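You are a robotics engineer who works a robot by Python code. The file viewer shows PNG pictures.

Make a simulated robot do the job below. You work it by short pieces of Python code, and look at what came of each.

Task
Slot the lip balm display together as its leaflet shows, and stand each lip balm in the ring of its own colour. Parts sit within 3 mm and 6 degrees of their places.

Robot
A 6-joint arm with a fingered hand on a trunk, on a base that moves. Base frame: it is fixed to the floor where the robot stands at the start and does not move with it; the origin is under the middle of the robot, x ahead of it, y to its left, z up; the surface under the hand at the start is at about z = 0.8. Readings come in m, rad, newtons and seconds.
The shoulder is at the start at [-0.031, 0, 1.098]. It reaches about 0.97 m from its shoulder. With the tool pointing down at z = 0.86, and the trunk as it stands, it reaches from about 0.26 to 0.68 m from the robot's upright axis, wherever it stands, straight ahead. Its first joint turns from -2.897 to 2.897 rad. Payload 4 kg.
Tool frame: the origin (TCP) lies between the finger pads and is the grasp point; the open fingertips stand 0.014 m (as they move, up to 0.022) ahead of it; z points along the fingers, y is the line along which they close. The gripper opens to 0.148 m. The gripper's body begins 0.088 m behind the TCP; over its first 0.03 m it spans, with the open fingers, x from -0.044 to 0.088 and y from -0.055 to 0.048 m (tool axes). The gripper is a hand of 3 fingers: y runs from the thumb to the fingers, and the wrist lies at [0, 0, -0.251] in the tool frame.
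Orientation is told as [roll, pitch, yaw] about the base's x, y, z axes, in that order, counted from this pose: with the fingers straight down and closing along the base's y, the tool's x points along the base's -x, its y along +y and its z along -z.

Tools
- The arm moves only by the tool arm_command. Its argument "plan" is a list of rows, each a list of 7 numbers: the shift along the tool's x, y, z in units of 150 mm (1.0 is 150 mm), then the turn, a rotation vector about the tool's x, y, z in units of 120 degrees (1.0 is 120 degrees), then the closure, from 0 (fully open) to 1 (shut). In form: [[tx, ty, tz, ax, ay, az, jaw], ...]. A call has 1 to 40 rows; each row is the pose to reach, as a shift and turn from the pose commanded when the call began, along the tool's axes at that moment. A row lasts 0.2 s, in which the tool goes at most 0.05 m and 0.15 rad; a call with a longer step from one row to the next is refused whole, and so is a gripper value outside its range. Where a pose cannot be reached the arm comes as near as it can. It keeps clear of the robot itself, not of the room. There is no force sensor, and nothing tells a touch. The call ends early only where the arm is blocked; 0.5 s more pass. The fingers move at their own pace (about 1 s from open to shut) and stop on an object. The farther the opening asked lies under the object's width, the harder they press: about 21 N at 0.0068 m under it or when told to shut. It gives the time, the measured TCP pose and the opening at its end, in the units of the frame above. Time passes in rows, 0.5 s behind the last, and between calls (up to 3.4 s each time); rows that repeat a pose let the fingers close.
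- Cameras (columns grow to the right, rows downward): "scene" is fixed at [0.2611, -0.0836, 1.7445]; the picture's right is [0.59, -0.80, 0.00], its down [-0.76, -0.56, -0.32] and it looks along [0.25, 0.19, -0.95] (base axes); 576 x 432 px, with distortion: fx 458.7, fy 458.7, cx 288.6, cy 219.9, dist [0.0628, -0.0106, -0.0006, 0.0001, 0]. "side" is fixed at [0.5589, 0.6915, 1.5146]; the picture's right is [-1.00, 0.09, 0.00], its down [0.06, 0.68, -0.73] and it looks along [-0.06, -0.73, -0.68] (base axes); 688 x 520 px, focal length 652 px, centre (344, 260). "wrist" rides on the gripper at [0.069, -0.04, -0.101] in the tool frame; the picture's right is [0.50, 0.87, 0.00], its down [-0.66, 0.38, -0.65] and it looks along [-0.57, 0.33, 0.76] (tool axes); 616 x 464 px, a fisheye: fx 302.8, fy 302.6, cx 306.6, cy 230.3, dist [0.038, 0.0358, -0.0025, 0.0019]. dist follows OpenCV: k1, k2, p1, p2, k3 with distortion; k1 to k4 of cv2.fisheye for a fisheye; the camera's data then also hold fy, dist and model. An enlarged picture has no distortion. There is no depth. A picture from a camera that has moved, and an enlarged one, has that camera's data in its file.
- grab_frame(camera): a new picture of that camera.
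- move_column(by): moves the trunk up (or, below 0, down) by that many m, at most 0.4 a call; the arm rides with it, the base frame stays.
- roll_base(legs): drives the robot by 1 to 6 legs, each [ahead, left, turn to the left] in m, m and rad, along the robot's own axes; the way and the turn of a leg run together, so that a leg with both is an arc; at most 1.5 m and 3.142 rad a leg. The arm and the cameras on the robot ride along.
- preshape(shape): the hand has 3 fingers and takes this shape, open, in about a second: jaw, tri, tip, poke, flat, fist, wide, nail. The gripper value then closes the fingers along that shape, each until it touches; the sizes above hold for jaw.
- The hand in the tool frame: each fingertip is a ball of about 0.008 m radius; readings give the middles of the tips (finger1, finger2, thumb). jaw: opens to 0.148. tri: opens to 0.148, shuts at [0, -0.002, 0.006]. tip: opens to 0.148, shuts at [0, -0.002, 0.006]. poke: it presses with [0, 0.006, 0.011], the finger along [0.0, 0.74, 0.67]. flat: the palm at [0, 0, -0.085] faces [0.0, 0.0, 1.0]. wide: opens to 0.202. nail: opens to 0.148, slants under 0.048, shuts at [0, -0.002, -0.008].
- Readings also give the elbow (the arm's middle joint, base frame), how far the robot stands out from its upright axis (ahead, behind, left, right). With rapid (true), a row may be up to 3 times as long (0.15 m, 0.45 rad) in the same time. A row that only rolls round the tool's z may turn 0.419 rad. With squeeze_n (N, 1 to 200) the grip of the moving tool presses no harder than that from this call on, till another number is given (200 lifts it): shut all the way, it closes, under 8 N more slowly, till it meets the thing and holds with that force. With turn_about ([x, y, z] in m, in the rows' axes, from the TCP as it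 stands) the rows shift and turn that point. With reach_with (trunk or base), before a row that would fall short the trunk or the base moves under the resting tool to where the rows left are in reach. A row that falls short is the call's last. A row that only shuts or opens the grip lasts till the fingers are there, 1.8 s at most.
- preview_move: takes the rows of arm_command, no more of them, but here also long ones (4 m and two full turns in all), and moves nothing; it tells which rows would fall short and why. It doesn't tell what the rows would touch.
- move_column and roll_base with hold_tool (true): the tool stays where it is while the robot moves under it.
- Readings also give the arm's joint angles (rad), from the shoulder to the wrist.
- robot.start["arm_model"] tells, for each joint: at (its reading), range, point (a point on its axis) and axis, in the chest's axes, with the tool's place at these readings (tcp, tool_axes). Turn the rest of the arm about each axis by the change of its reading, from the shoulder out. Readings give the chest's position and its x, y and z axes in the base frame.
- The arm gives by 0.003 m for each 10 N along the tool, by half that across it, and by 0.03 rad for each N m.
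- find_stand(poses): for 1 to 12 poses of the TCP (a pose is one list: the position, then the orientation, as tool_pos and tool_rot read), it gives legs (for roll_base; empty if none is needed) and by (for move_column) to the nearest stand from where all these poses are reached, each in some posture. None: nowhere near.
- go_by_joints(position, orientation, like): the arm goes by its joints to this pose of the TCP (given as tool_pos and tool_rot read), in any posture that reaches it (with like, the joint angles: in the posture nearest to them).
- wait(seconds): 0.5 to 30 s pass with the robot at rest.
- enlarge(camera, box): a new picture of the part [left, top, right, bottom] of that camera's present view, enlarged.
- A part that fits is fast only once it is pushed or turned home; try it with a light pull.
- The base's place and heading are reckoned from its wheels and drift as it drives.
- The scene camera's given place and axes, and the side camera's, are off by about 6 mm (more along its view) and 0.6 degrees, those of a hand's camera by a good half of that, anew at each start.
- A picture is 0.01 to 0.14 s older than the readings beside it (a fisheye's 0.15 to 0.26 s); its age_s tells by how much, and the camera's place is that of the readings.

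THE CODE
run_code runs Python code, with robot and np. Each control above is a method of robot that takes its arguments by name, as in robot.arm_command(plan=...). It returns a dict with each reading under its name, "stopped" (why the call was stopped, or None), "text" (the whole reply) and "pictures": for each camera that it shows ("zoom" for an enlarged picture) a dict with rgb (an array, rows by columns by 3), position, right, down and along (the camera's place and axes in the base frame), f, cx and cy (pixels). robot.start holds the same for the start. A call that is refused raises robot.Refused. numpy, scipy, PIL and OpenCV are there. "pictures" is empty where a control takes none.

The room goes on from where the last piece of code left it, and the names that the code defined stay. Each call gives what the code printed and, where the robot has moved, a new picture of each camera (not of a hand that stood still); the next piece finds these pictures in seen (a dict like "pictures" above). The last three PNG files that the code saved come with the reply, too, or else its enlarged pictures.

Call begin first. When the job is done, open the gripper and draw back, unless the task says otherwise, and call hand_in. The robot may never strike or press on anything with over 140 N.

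Request:
begin()

```text
The code runs in /workdir/runs/start0.
time_s: 0.0
tool_pos: [0.3419, 0.0525, 1.1056]
tool_rot: [0.002, 0.0, 0.0]
finger_gap: 0.1479
shape: jaw
fingertips: [[0.0707, 0.041, 0.006], [-0.071, 0.0409, 0.0061], [-0.0001, -0.0826, 0.006]]
joint angles: [-0.159, -0.127, 0.0, 1.991, -0.026, 1.124, -1.401]
elbow: [0.017, -0.003, 1.4701]
trunk travel left (down, up): [-0.25, 0.067]
robot x, y, heading: [0.0006, -0.0021, 0.001]
stands out: [0.424, 0.293, 0.353, 0.26]
chest position: [-0.0595, -0.0002, 1.1031]
chest axes: [[0.988, 0.0, -0.1542], [0.0, 1.0, 0.0], [0.1542, 0.0, 0.988]]
at 0 s; pictures: scene, wrist, side
```

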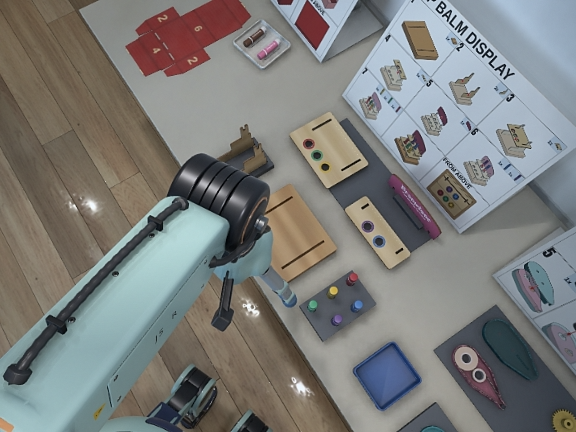

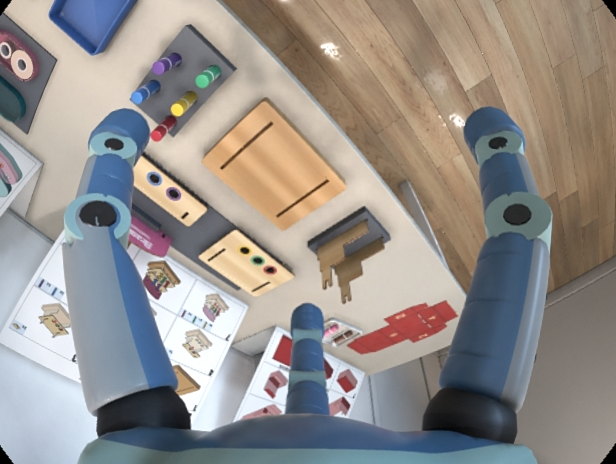

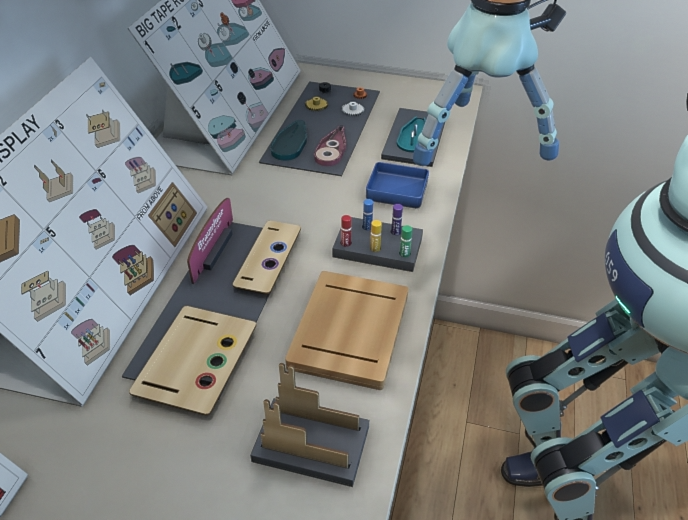

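```python
print(robot.start.keys())
print(robot.start['arm_model'])
from PIL import Image
r=robot.enlarge(camera='scene',box=[335,0,576,235])
print(r.keys())
z=r['pictures']['zoom']; print({k:v for k,v in z.items() if k!='rgb'}, z['rgb'].shape)
Image.fromarray(z['rgb']).save('a.png')
r=robot.enlarge(camera='side',box=[0,50,220,410])
z=r['pictures']['zoom'];Image.fromarray(z['rgb']).save('b.png')
print(z['rgb'].shape)
```

```text
dict_keys(['stopped', 'text', 'time_s', 'tool_pos', 'tool_rot', 'finger_gap', 'shape', 'fingertips', 'joint angles', 'elbow', 'trunk travel left (down, up)', 'robot x, y, heading', 'stands out', 'chest position', 'chest axes', 'pictures', 'arm_model'])
{'at': [-0.15865, -0.12654, 0.0, 1.9909, -0.02705, 1.12452, -1.40237], 'range': [[-2.86234, 2.86234], [-1.46608, 2.05949], [0.0, 0.0], [0.03491, 2.56563], [-2.86234, 2.86234], [-2.00713, 2.00713], [-3.00197, 3.00197]], 'point': [[0.03, 0.0, -0.1675], [0.03, 0.0, 0.0], [0.016, -0.0022, 0.1114], [0.0206, -0.0015, 0.3762], [0.136, 0.0169, 0.3806], [0.3581, 0.0525, 0.3126], [0.3689, 0.0525, 0.2435]], 'axis': [[0.0, 0.0, -1.0], [-0.1579, 0.9874, 0.0], [0.0, 0.0, 0.0], [-0.1579, 0.9874, 0.0], [0.9452, 0.1512, -0.2893], [-0.1656, 0.9859, -0.0259], [0.1542, 0.0, -0.988]], 'slides': [False, False, False, False, False, False, False], 'tcp': [0.3968, 0.0525, 0.0649], 'tool_axes': [[-0.988, 0.0, -0.1542], [0.0, 1.0, 0.0], [0.1542, 0.0, -0.988]]}
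dict_keys(['stopped', 'text', '1.88 times; it has an f, cx and cy of its own', 'pictures'])
{'position': array([ 0.2611, -0.0836,  1.7445]), 'right': array([ 0.595 , -0.8038,  0.    ]), 'down': array([-0.7627, -0.5646, -0.3155]), 'along': array([ 0.2536,  0.1877, -0.9489]), 'f': 861.4, 'cx': 34.1, 'cy': 406.8, 'age_s': 0.091} (435, 576, 3)
(520, 688, 3)
at 0 s; pictures: a.png, b.png
```

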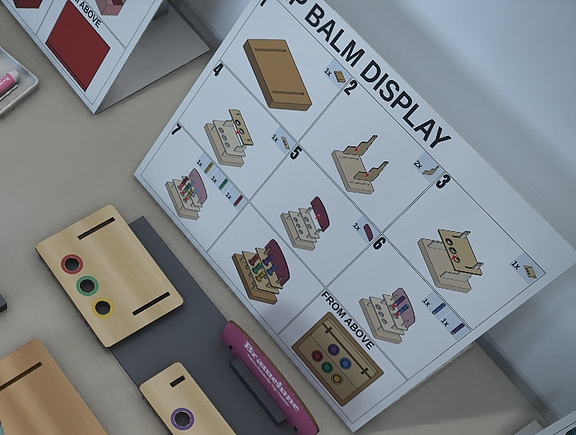

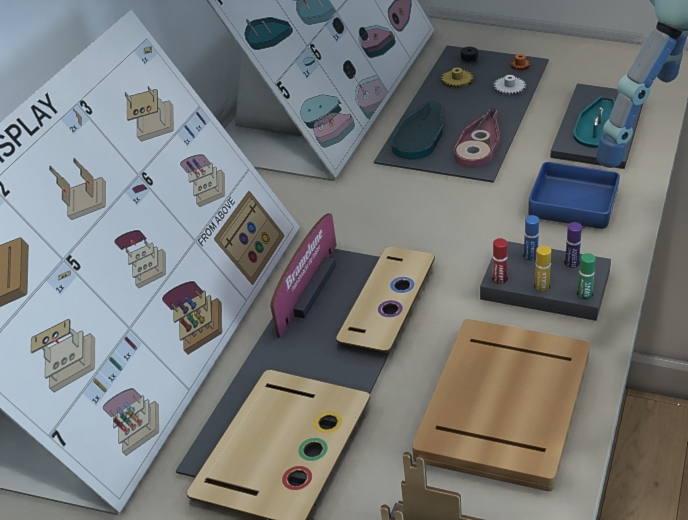

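```python
def zoom(cam,box,name=None):
    r=robot.enlarge(camera=cam,box=[float(b) for b in box])
    z=r['pictures']['zoom']
    if name: Image.fromarray(z['rgb']).save(name)
    return z
ims=[]
for b in [[385,5,481,77],[425,55,521,127],[480,105,576,177],[350,45,446,117]]:
    ims.append(zoom('scene',b)['rgb'])
Image.fromarray(np.vstack([np.hstack(ims[:2]),np.hstack(ims[2:])])).save('a.png')
ims=[]
for b in [[395,85,491,157],[440,135,536,207],[365,110,461,182],[410,160,506,232]]:
    ims.append(zoom('scene',b)['rgb'])
Image.fromarray(np.vstack([np.hstack(ims[:2]),np.hstack(ims[2:])])).save('b.png')
```

```text
at 0 s; pictures: a.png, b.png
```

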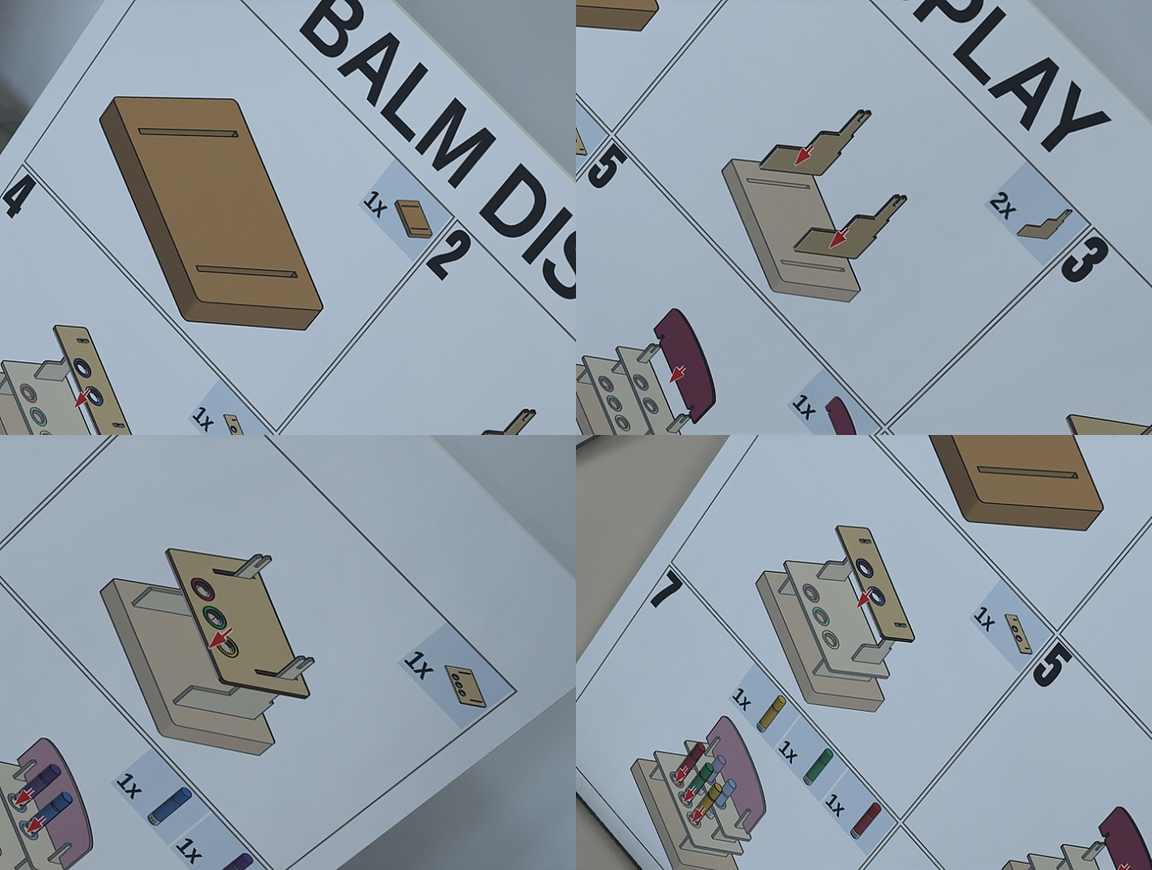

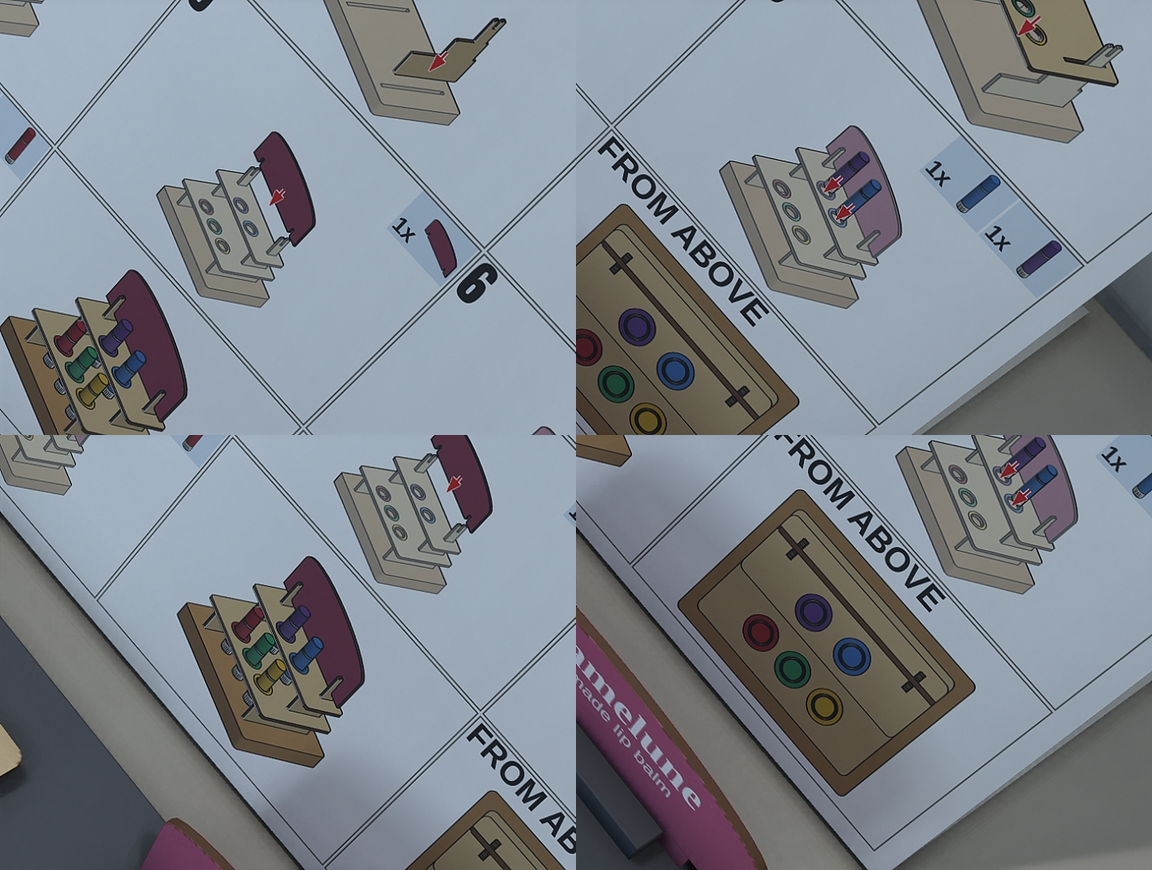

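```python
def quad(cam,boxes,name):
    zs=[zoom(cam,b) for b in boxes]
    ims=[z['rgb'] for z in zs]
    while len(ims)<4: ims.append(np.zeros_like(ims[0]))
    Image.fromarray(np.vstack([np.hstack(ims[:2]),np.hstack(ims[2:])])).save(name)
    return zs
zs=quad('side',[[240,355,400,490],[270,260,430,400],[120,290,280,425],[170,185,320,300]],'a.png')
zs2=quad('side',[[325,190,440,277],[175,190,260,290],[245,355,330,440],[310,400,390,490]],'b.png')
zs3=quad('scene',[[200,110,296,182],[280,105,380,195],[335,170,445,275],[290,265,386,345]],'c.png')
```

```text
at 0 s; pictures: a.png, b.png, c.png
```

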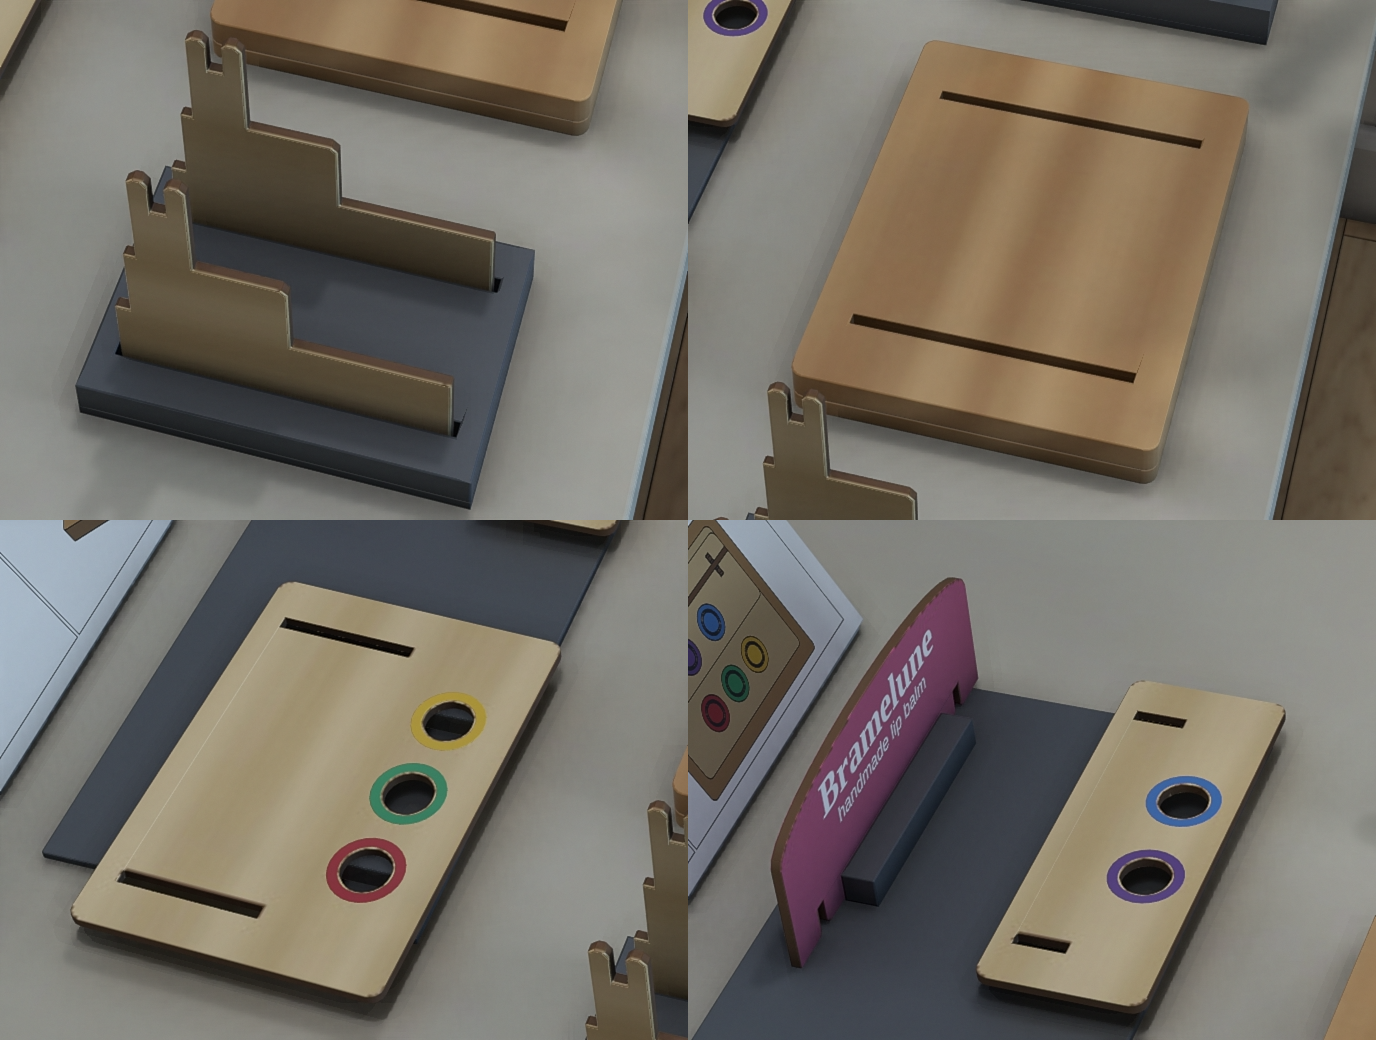

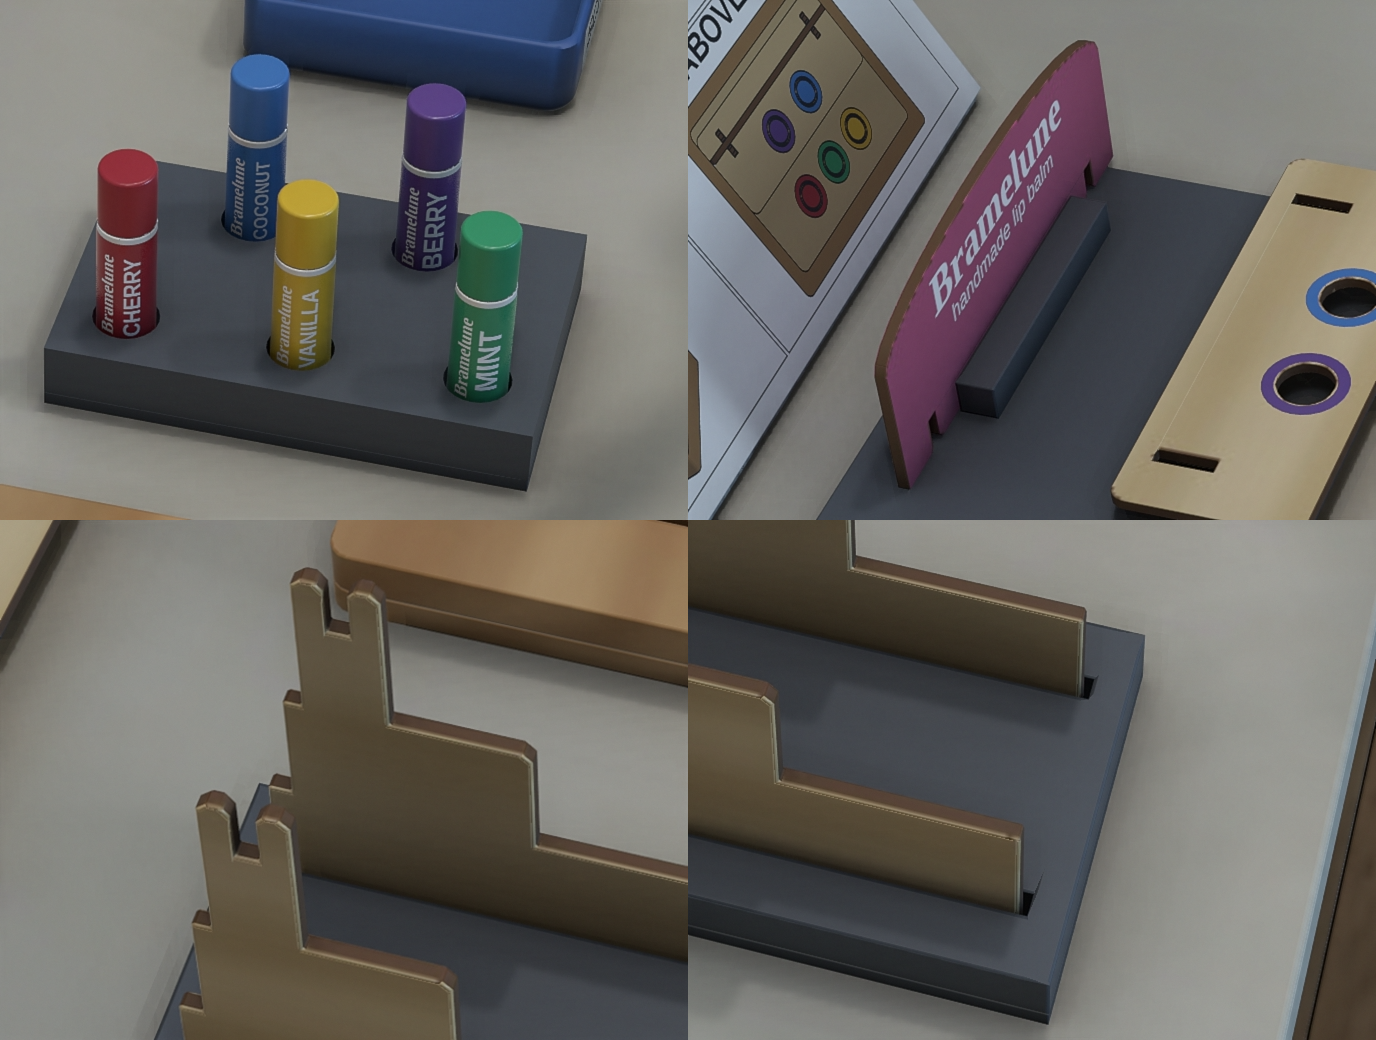

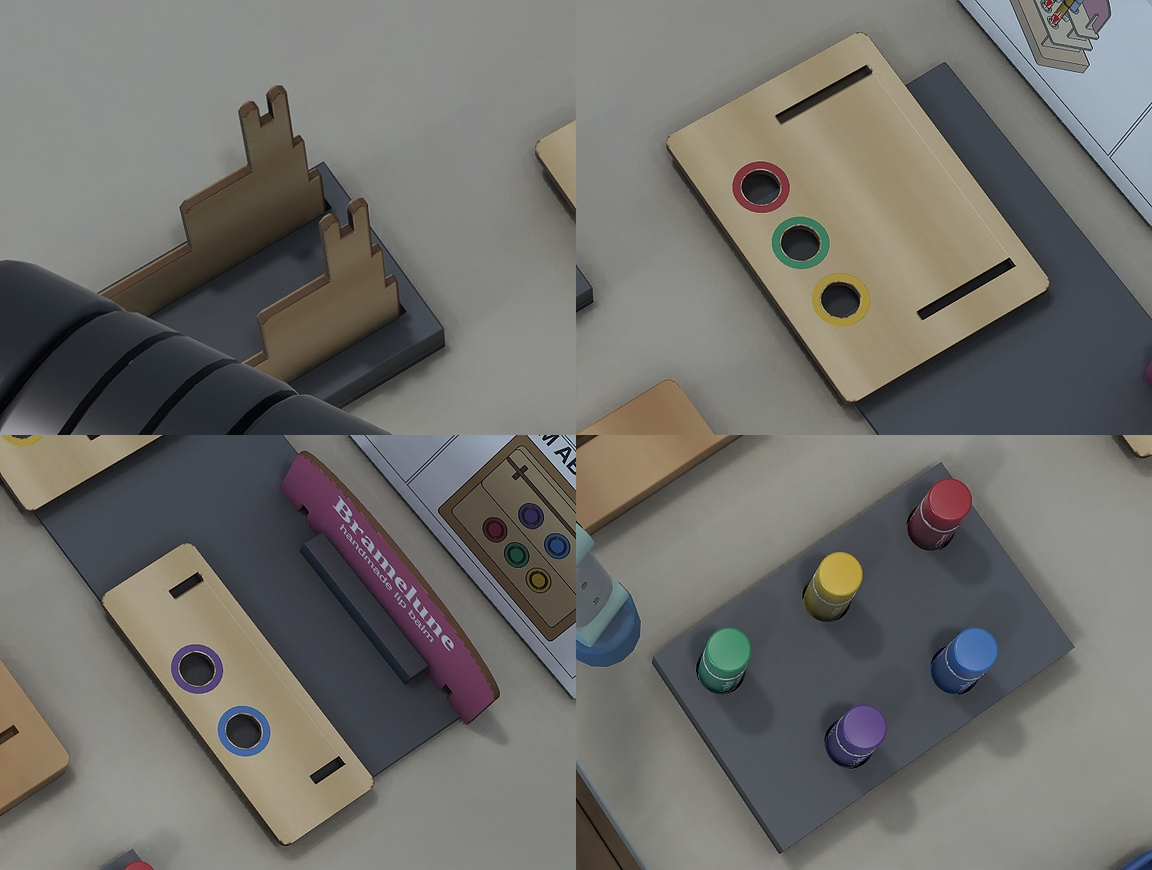

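```python
import cv2, pickle, time
from scipy.spatial.transform import Rotation as Rot
from scipy.optimize import least_squares
np.set_printoptions(precision=4,suppress=True,linewidth=160)
R0=np.diag([-1.,1,-1])
def rpy2R(rpy): return Rot.from_euler('xyz',rpy).as_matrix()@R0
def R2rpy(R): return Rot.from_matrix(R@R0).as_euler('xyz')
def camR(c): return np.stack([c['right'],c['down'],c['along']],1)
def ray(c,uv):
    d=camR(c)@np.array([(uv[0]-c['cx'])/c['f'],(uv[1]-c['cy'])/c['f'],1.]); return np.array(c['position']),d/np.linalg.norm(d)
def tri(rays):
    A=np.zeros((3,3));b=np.zeros(3)
    for o,d in rays:
        M=np.eye(3)-np.outer(d,d);A+=M;b+=M@o
    p=np.linalg.solve(A,b)
    return p,[np.linalg.norm((np.eye(3)-np.outer(d,d))@(p-o)) for o,d in rays]
def onz(c,uv,z):
    o,d=ray(c,uv); return o+d*(z-o[2])/d[2]
S=zs;C=zs3
def q(uv,W,H): return (uv[0]%W,uv[1]%H)
s=lambda uv:q(uv,688,520); c=lambda uv:q(uv,576,435)
for n,(si,su),(ci,cu) in [('red ring',(S[2],(366,870)),(C[1],(761,187))),('green',(S[2],(408,794)),(C[1],(801,243))),('yellow',(S[2],(448,721)),(C[1],(841,299))),
  ('purple',(S[3],(1146,876)),(C[2],(197,668))),('blue',(S[3],(1183,801)),(C[2],(244,731))),
  ('post A',(S[0],(138,176)),(C[0],(277,89))),('post B',(S[0],(197,35)),(C[0],(358,202))),
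  ('red top',(zs2[0],(127,166)),(C[3],(950,497))),('green top',(zs2[0],(491,229)),(C[3],(728,649))),
  ('hdr notch',(zs2[1],(935,417)),(C[2],(306,508)))]:
    print(n,tri([ray(si,s(su)),ray(ci,c(cu))]))
for uv in [(941,95),(1201,144),(852,319),(1135,377),(925,38),(1252,98),(1160,452),(790,372)]: print(onz(S[1],s(uv),0.82))
print({k:v for k,v in robot.start['pictures']['wrist'].items() if k!='rgb'})
print(robot.start['text'])
z=zoom('wrist',[190,80,370,240],'a.png');print({k:v for k,v in z.items() if k!='rgb'},z['rgb'].shape)
```

```text
red ring (array([0.6879, 0.1697, 0.8175]), [np.float64(0.006764459234804152), np.float64(0.006764459234804337)])
green (array([0.6757, 0.1381, 0.8171]), [np.float64(0.006749319515713806), np.float64(0.006749319515713901)])
yellow (array([0.6632, 0.1069, 0.8176]), [np.float64(0.006727387676976682), np.float64(0.0067273876769767945)])
purple (array([ 0.6037, -0.0446,  0.8178]), [np.float64(0.00659046613797503), np.float64(0.006590466137975144)])
blue (array([ 0.5903, -0.0822,  0.8173]), [np.float64(0.006878579660087357), np.float64(0.006878579660087427)])
post A (array([0.6027, 0.2725, 0.912 ]), [np.float64(0.005385505341418863), np.float64(0.005385505341418781)])
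post B (array([0.5851, 0.2238, 0.912 ]), [np.float64(0.005445157540983651), np.float64(0.005445157540983475)])
red top (array([ 0.483 , -0.0813,  0.8716]), [np.float64(0.006046241491881735), np.float64(0.006046241491881832)])
green top (array([ 0.3929, -0.0495,  0.8712]), [np.float64(0.00603979260993563), np.float64(0.006039792609935622)])
hdr notch (array([ 0.713 , -0.0416,  0.8155]), [np.float64(0.0066567586506647205), np.float64(0.00665675865066459)])
[0.5276 0.0085 0.82  ]
[0.4274 0.0443 0.82  ]
[0.5677 0.1207 0.82  ]
[0.4675 0.1562 0.82  ]
[ 0.532  -0.0249  0.82  ]
[0.4034 0.0209 0.82  ]
[0.4628 0.1895 0.82  ]
[0.5909 0.1433 0.82  ]
{'position': array([0.2733, 0.0132, 1.2054]), 'right': array([-0.5011,  0.8653, -0.0011]), 'down': array([0.6537, 0.3793, 0.6548]), 'along': array([ 0.5671,  0.3275, -0.7557]), 'f': 302.8, 'cx': 306.6, 'cy': 230.3, 'fy': 302.6, 'dist': array([ 0.038 ,  0.0358, -0.0025,  0.0019]), 'model': 'fisheye', 'age_s': 0.239}
time_s: 0.0
tool_pos: [0.3419, 0.0525, 1.1056]
tool_rot: [0.002, 0.0, 0.0]
finger_gap: 0.1479
shape: jaw
fingertips: [[0.0707, 0.041, 0.006], [-0.071, 0.0409, 0.0061], [-0.0001, -0.0826, 0.006]]
joint angles: [-0.159, -0.127, 0.0, 1.991, -0.026, 1.124, -1.401]
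elbow: [0.017, -0.003, 1.4701]
trunk travel left (down, up): [-0.25, 0.067]
robot x, y, heading: [0.0006, -0.0021, 0.001]
stands out: [0.424, 0.293, 0.353, 0.26]
chest position: [-0.0595, -0.0002, 1.1031]
chest axes: [[0.988, 0.0, -0.1542], [0.0, 1.0, 0.0], [0.1542, 0.0, 0.988]]
{'position': array([0.2733, 0.0132, 1.2054]), 'right': array([-0.5011,  0.8653, -0.0011]), 'down': array([0.6537, 0.3793, 0.6548]), 'along': array([ 0.5671,  0.3275, -0.7557]), 'f': 929.7, 'cx': 403.6, 'cy': 552.5, 'age_s': 0.239} (616, 616, 3)
at 0 s; pictures: a.png
```

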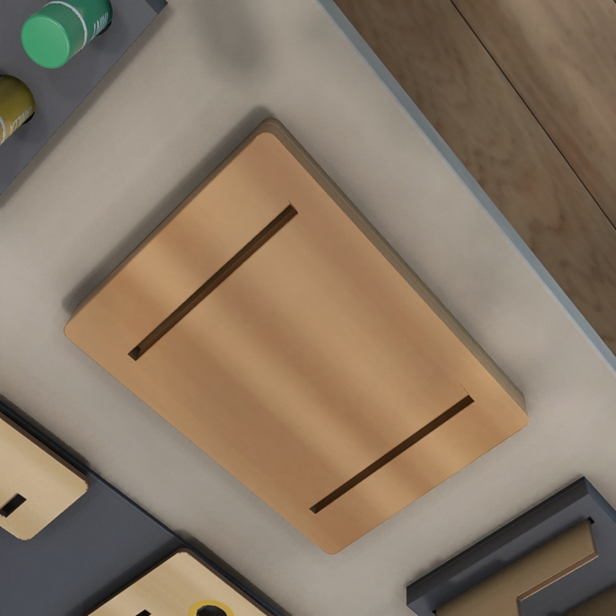

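```python
d=np.deg2rad
poses=[[0.56,0.285,0.86,0,0,d(-20)],[0.56,0.285,0.95,0,0,d(-20)],[0.48,0.03,0.86,0,0,d(-20)],[0.70,0.13,0.815,0,0,d(-110)],[0.70,0.13,0.98,0,0,d(-110)],[0.69,-0.1,0.86,0,0,d(-110)],[0.69,-0.1,0.98,0,0,d(-110)],[0.39,-0.05,0.86,0,0,d(-110)],[0.39,-0.05,1.0,0,0,d(-110)],[0.5,0.08,1.02,0,0,d(-110)]]
r=robot.find_stand(poses=[[float(x) for x in p] for p in poses]);print(r['text'])
cur=robot.start
def row_for(p0,Ra,p,R,jaw):
    return list(map(float,np.r_[Ra.T@(p-p0)/0.15,Rot.from_matrix(Ra.T@R).as_rotvec()/d(120),jaw]))
p0=np.array(cur['tool_pos']);Ra=rpy2R(cur['tool_rot'])
for p in poses:
    r=robot.preview_move(plan=[row_for(p0,Ra,np.array(p[:3]),rpy2R(p[3:]),0)]);print(np.array(p),r['text'])
```

```text
legs: [[0.225, 0.15, 0.0]]
by: 0.0
[ 0.56    0.285   0.86    0.      0.     -0.3491] every row is in reach
fingertips at the last pose, as now bent (base frame): [[0.507, 0.347, 0.854], [0.64, 0.299, 0.854], [0.532, 0.207, 0.854]]
[ 0.56    0.285   0.95    0.      0.     -0.3491] every row is in reach
fingertips at the last pose, as now bent (base frame): [[0.507, 0.347, 0.944], [0.64, 0.299, 0.944], [0.532, 0.208, 0.944]]
[ 0.48    0.03    0.86    0.      0.     -0.3491] every row is in reach
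fingertips at the last pose, as now bent (base frame): [[0.427, 0.092, 0.854], [0.56, 0.044, 0.854], [0.452, -0.048, 0.854]]
[ 0.7     0.13    0.815   0.      0.     -1.9199] would fall short: row 1 (row 1: the arm is stretched; short by 0.022 m and 0.087 rad; no clear posture reaches the last pose from here; it does with the base 0.1 m ahead and 0.0 to the left; it does with the tool turned by [0.227, -0.471, 0.0] rad about the base axes; with reach_with the robot looks for a place from which the rows are in reach)
fingertips at the last pose, as now bent (base frame): [[0.763, 0.182, 0.809], [0.714, 0.049, 0.809], [0.623, 0.157, 0.809]]
[ 0.7     0.13    0.98    0.      0.     -1.9199] would fall short: row 1 (row 1: the arm is stretched; short by 0.034 m and 0.157 rad; no clear posture reaches the last pose from here; it does with the base 0.1 m ahead and 0.0 to the left; it does with the tool turned by [0.227, -0.471, 0.0] rad about the base axes; with reach_with the robot looks for a place from which the rows are in reach)
fingertips at the last pose, as now bent (base frame): [[0.763, 0.182, 0.974], [0.714, 0.049, 0.974], [0.623, 0.158, 0.974]]
[ 0.69   -0.1     0.86    0.      0.     -1.9199] would fall short: row 1 (row 1: the arm is stretched; short by 0.005 m and 0.017 rad; the last pose is in reach with the trunk moved by 0.05 m; with reach_with the robot looks for a place from which the rows are in reach)
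fingertips at the last pose, as now bent (base frame): [[0.753, -0.048, 0.854], [0.704, -0.181, 0.855], [0.613, -0.073, 0.855]]
[ 0.69   -0.1     0.98    0.      0.     -1.9199] would fall short: row 1 (row 1: the arm is stretched; short by 0.018 m and 0.087 rad; the last pose is in reach with the trunk moved by 0.05 m; with reach_with the robot looks for a place from which the rows are in reach)
fingertips at the last pose, as now bent (base frame): [[0.753, -0.048, 0.974], [0.704, -0.181, 0.975], [0.613, -0.072, 0.975]]
[ 0.39   -0.05    0.86    0.      0.     -1.9199] every row is in reach
fingertips at the last pose, as now bent (base frame): [[0.453, 0.002, 0.854], [0.404, -0.131, 0.855], [0.313, -0.023, 0.854]]
[ 0.39   -0.05    1.      0.      0.     -1.9199] every row is in reach
fingertips at the last pose, as now bent (base frame): [[0.453, 0.002, 0.994], [0.404, -0.131, 0.995], [0.313, -0.022, 0.994]]
[ 0.5     0.08    1.02    0.      0.     -1.9199] every row is in reach
fingertips at the last pose, as now bent (base frame): [[0.563, 0.132, 1.014], [0.514, -0.001, 1.014], [0.423, 0.108, 1.014]]
at 0 s; pictures: scene, wrist, side
```

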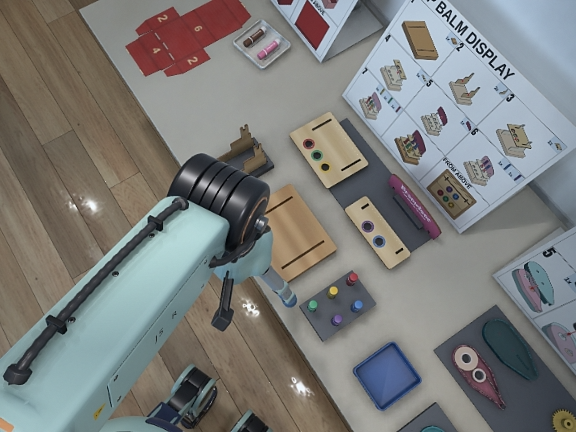

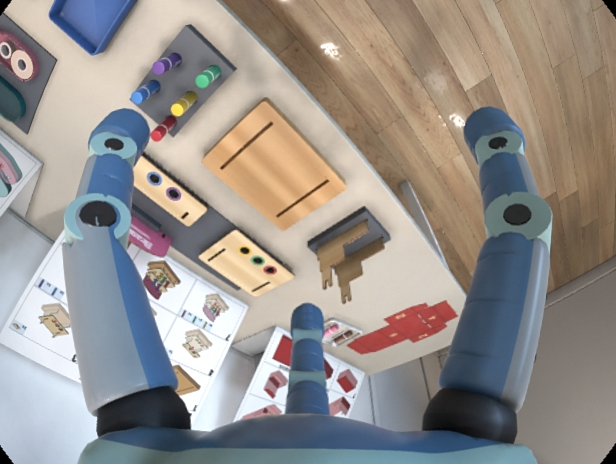

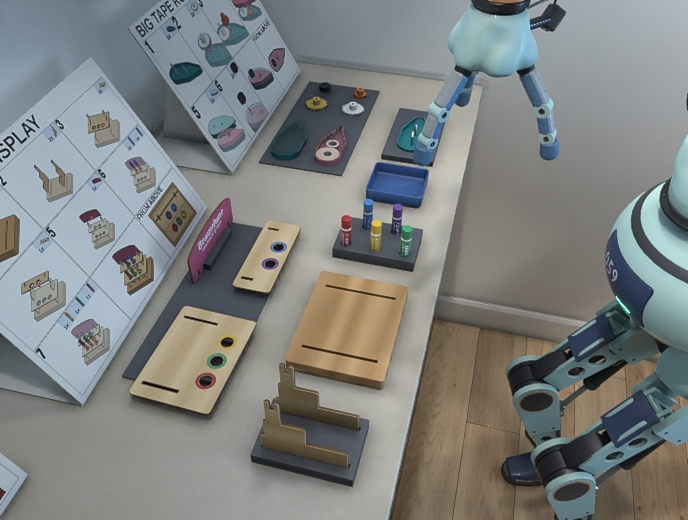

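```python
r=robot.roll_base(legs=[[0.13,0.15,0.0]]);print(r['text']);cur=r
p0=np.array(cur['tool_pos']);Ra=rpy2R(cur['tool_rot'])
for p in poses:
    r=robot.preview_move(plan=[row_for(p0,Ra,np.array(p[:3]),rpy2R(p[3:]),0)]);print(np.array(p),r['text'].split('\n')[0])
```

```text
time_s: 2.3
tool_pos: [0.4728, 0.2014, 1.1058]
tool_rot: [0.001, 0.0, -0.005]
finger_gap: 0.1479
shape: jaw
fingertips: [[0.0707, 0.041, 0.006], [-0.071, 0.0409, 0.0061], [-0.0001, -0.0826, 0.006]]
joint angles: [-0.159, -0.127, 0.0, 1.991, -0.026, 1.124, -1.401]
elbow: [0.1485, 0.1466, 1.4694]
trunk travel left (down, up): [-0.25, 0.067]
robot x, y, heading: [0.1291, 0.149, -0.004]
stands out: [0.424, 0.293, 0.353, 0.26]
chest position: [0.069, 0.1503, 1.1023]
chest axes: [[0.988, -0.0029, -0.1543], [0.003, 1.0, -0.0001], [0.1543, -0.0003, 0.988]]
[ 0.56    0.285   0.86    0.      0.     -0.3491] every row is in reach
[ 0.56    0.285   0.95    0.      0.     -0.3491] every row is in reach
[ 0.48    0.03    0.86    0.      0.     -0.3491] every row is in reach
[ 0.7     0.13    0.815   0.      0.     -1.9199] every row is in reach
[ 0.7     0.13    0.98    0.      0.     -1.9199] every row is in reach
[ 0.69   -0.1     0.86    0.      0.     -1.9199] every row is in reach
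[ 0.69   -0.1     0.98    0.      0.     -1.9199] every row is in reach
[ 0.39   -0.05    0.86    0.      0.     -1.9199] every row is in reach
[ 0.39   -0.05    1.      0.      0.     -1.9199] every row is in reach
[ 0.5     0.08    1.02    0.      0.     -1.9199] every row is in reach
at 2 s; pictures: scene, wrist, side
```

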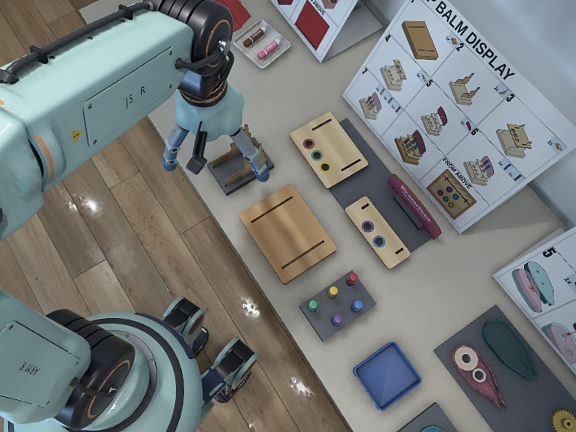

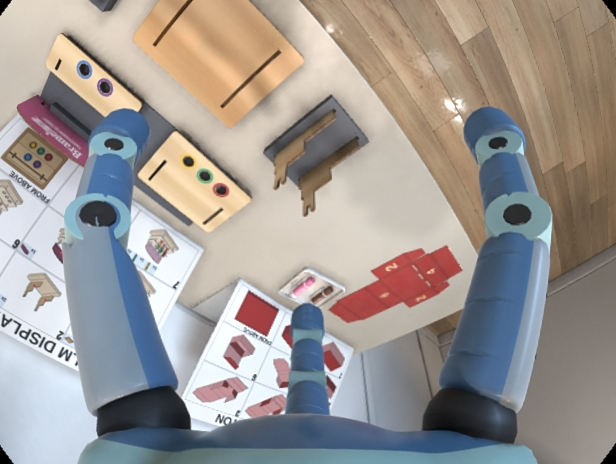

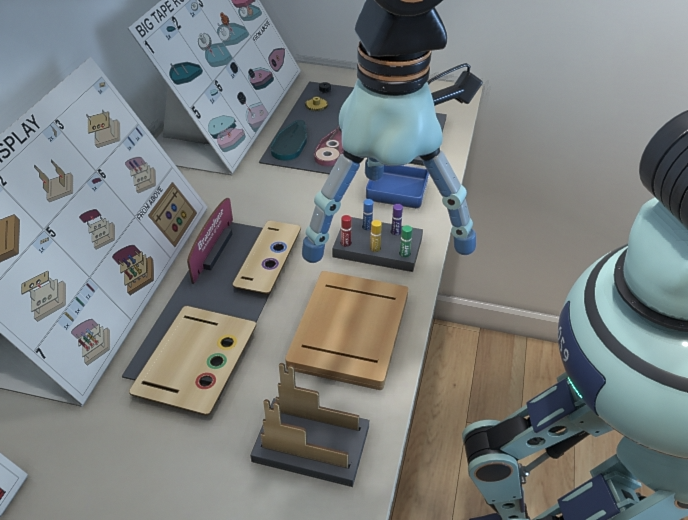

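```python
from scipy.spatial.transform import Slerp
class St: pass
st=St(); st.p=np.array(cur['tool_pos']); st.R=rpy2R(cur['tool_rot']); st.jaw=0.0; st.r=cur
def send(pl,**kw):
    # pl: list of (p,R,jaw) absolute commanded poses
    for i in range(0,len(pl),40):
        ch=pl[i:i+40]
        r=robot.arm_command(plan=[row_for(st.p,st.R,p,R,float(j)) for p,R,j in ch],**kw)
        st.r=r
        st.p,st.R,st.jaw=np.array(ch[-1][0]),ch[-1][1],ch[-1][2]
        if r['stopped']:
            print('STOPPED',r['text']); st.p=np.array(r['tool_pos']); st.R=rpy2R(r['tool_rot']); raise RuntimeError('stopped')
    return r
def seg(pa,Ra,pb,Rb,ja,jb,step=0.03,ang=0.12):
    rv=Rot.from_matrix(Ra.T@Rb).as_rotvec()
    n=max(1,int(np.ceil(max(np.linalg.norm(pb-pa)/step,np.linalg.norm(rv)/ang)-1e-9)))
    return [(pa+(pb-pa)*k/n,Ra@Rot.from_rotvec(rv*k/n).as_matrix(),ja+(jb-ja)*k/n) for k in range(1,n+1)]
def move(p=None,R=None,jaw=None,step=0.03,ang=0.12,hold=1,**kw):
    p=st.p if p is None else np.array(p,float); R=st.R if R is None else R; jaw=st.jaw if jaw is None else jaw
    pl=seg(st.p,st.R,p,R,st.jaw,jaw,step,ang)+[(p,R,jaw)]*hold
    return send(pl,**kw)
def meas(): return np.array(st.r['tool_pos']),rpy2R(st.r['tool_rot'])
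def rep():
    p,R=meas()
    print('t',st.r['time_s'],'cmd',st.p,np.rad2deg(R2rpy(st.R)),'err mm',np.round((p-st.p)*1e3,1),'deg',np.round(np.rad2deg(Rot.from_matrix(R@st.R.T).as_rotvec()),2),'gap',st.r['finger_gap'],'chestz',st.r['chest position'][2])
def Ry_(yaw,roll=0,pitch=0): return rpy2R([d(roll),d(pitch),d(yaw)])
def proj_full(c,P):
    X=(np.atleast_2d(P)-c['position'])@camR(c)
    if c.get('model')=='fisheye':
        rr=np.hypot(X[:,0],X[:,1]);th=np.arctan2(rr,X[:,2]);k=c['dist']
        td=th*(1+k[0]*th**2+k[1]*th**4+k[2]*th**6+k[3]*th**8)
        return np.stack([c['cx']+c['f']*td*X[:,0]/rr,c['cy']+c['fy']*td*X[:,1]/rr],1)
    x=X[:,0]/X[:,2];y=X[:,1]/X[:,2]
    if 'dist' in c:
        k=c['dist'];r2=x*x+y*y;g=1+k[0]*r2+k[1]*r2**2;x=x*g;y=y*g
    return np.stack([c['cx']+c['f']*x,c['cy']+c.get('fy',c['f'])*y],1)
views=[]
def snap(cam,pts,margin=6,minw=0):
    c=st.r['pictures'].get(cam) if st.r.get('pictures') else None
    if c is None: c=robot.grab_frame(camera=cam)['pictures'][cam]
    uv=proj_full(c,pts);H,W=c['rgb'].shape[:2]
    lo=uv.min(0)-margin;hi=uv.max(0)+margin
    mid=(lo+hi)/2;hw=np.maximum((hi-lo)/2,minw/2);lo=mid-hw;hi=mid+hw
    b=[max(0,lo[0]),max(0,lo[1]),min(W,hi[0]),min(H,hi[1])]
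    if b[2]-b[0]<15 or b[3]-b[1]<15: return None
    z=dict(zoom(cam,[round(x) for x in b]));z['cam']=cam;z['tp'],z['tR']=meas();z['cp'],z['cR']=st.p.copy(),st.R.copy();z['t']=st.r['time_s'];z['tips']=np.array(st.r['fingertips'])
    return z
def mosaic(ims,name,cols=3,size=None):
    ims=[(i['rgb'] if isinstance(i,dict) else i) for i in ims if i is not None]
    H=max(i.shape[0] for i in ims);W=max(i.shape[1] for i in ims)
    rows=(len(ims)+cols-1)//cols;M=np.zeros((rows*H,min(cols,len(ims))*W,3),np.uint8)
    for k,i in enumerate(ims): M[k//cols*H:k//cols*H+i.shape[0],k%cols*W:k%cols*W+i.shape[1]]=i
    im=Image.fromarray(M)
    if size: im.thumbnail((size,size))
    im.save(name)
U=np.array([np.cos(d(-20)),np.sin(d(-20)),0]);V=np.array([-U[1],U[0],0]);Z=np.array([0,0,1.])
def boxpts(c,hu,hv,z0,z1): return np.array([[c[0],c[1],0]+a*hu*U+b*hv*V+z*Z for a in(-1,1) for b in(-1,1) for z in(z0,z1)])
ROI={'base':boxpts((0.497,0.083),0.07,0.09,0.8,0.82),'big':boxpts((0.705,0.128),0.06,0.085,0.81,0.82),'small':boxpts((0.605,-0.067),0.035,0.085,0.81,0.82),
 'sides':boxpts((0.555,0.26),0.06,0.035,0.81,0.915),'hdr':boxpts((0.695,-0.10),0.015,0.09,0.80,0.87),'balms':boxpts((0.43,-0.088),0.06,0.04,0.82,0.875)}
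def survey(names,cams=('wrist',)):
    out=[]
    for cam in cams:
        for n in names:
            z=snap(cam,ROI[n])
            if z is not None: z['roi']=n;views.append(z);out.append(z)
    return out
o=survey(ROI.keys(),('scene','side'))
mosaic(o[:6],'a.png')
move([0.52,0.08,1.0],Ry_(-20));rep()
o=survey(ROI.keys());mosaic(o,'b.png')
print(st.r['text'])
```

```text
t 4.0 cmd [0.52 0.08 1.  ] [  0.   0. -20.] err mm [ 1.3 -0.7 -2.9] deg [-0.04 -0.11  0.18] gap 0.1479 chestz 1.1023
time_s: 4.0
tool_pos: [0.5213, 0.0793, 0.9971]
tool_rot: [0.0, -0.002, -0.346]
finger_gap: 0.1479
shape: jaw
fingertips: [[0.0707, 0.041, 0.006], [-0.071, 0.0409, 0.0061], [-0.0001, -0.0826, 0.006]]
joint angles: [0.175, 0.131, 0.0, 2.004, 0.035, 0.853, -1.424]
elbow: [0.2415, 0.1359, 1.4468]
joints allow a turn about the tool's z of: [4.363, -1.571]
trunk travel left (down, up): [-0.25, 0.067]
robot x, y, heading: [0.1293, 0.1492, -0.004]
stands out: [0.481, 0.293, 0.353, 0.26]
chest position: [0.069, 0.1505, 1.1023]
chest axes: [[0.9881, -0.0029, -0.1541], [0.0029, 1.0, -0.0001], [0.1541, -0.0004, 0.9881]]
at 4 s; pictures: scene, wrist, side, a.png, b.png
```

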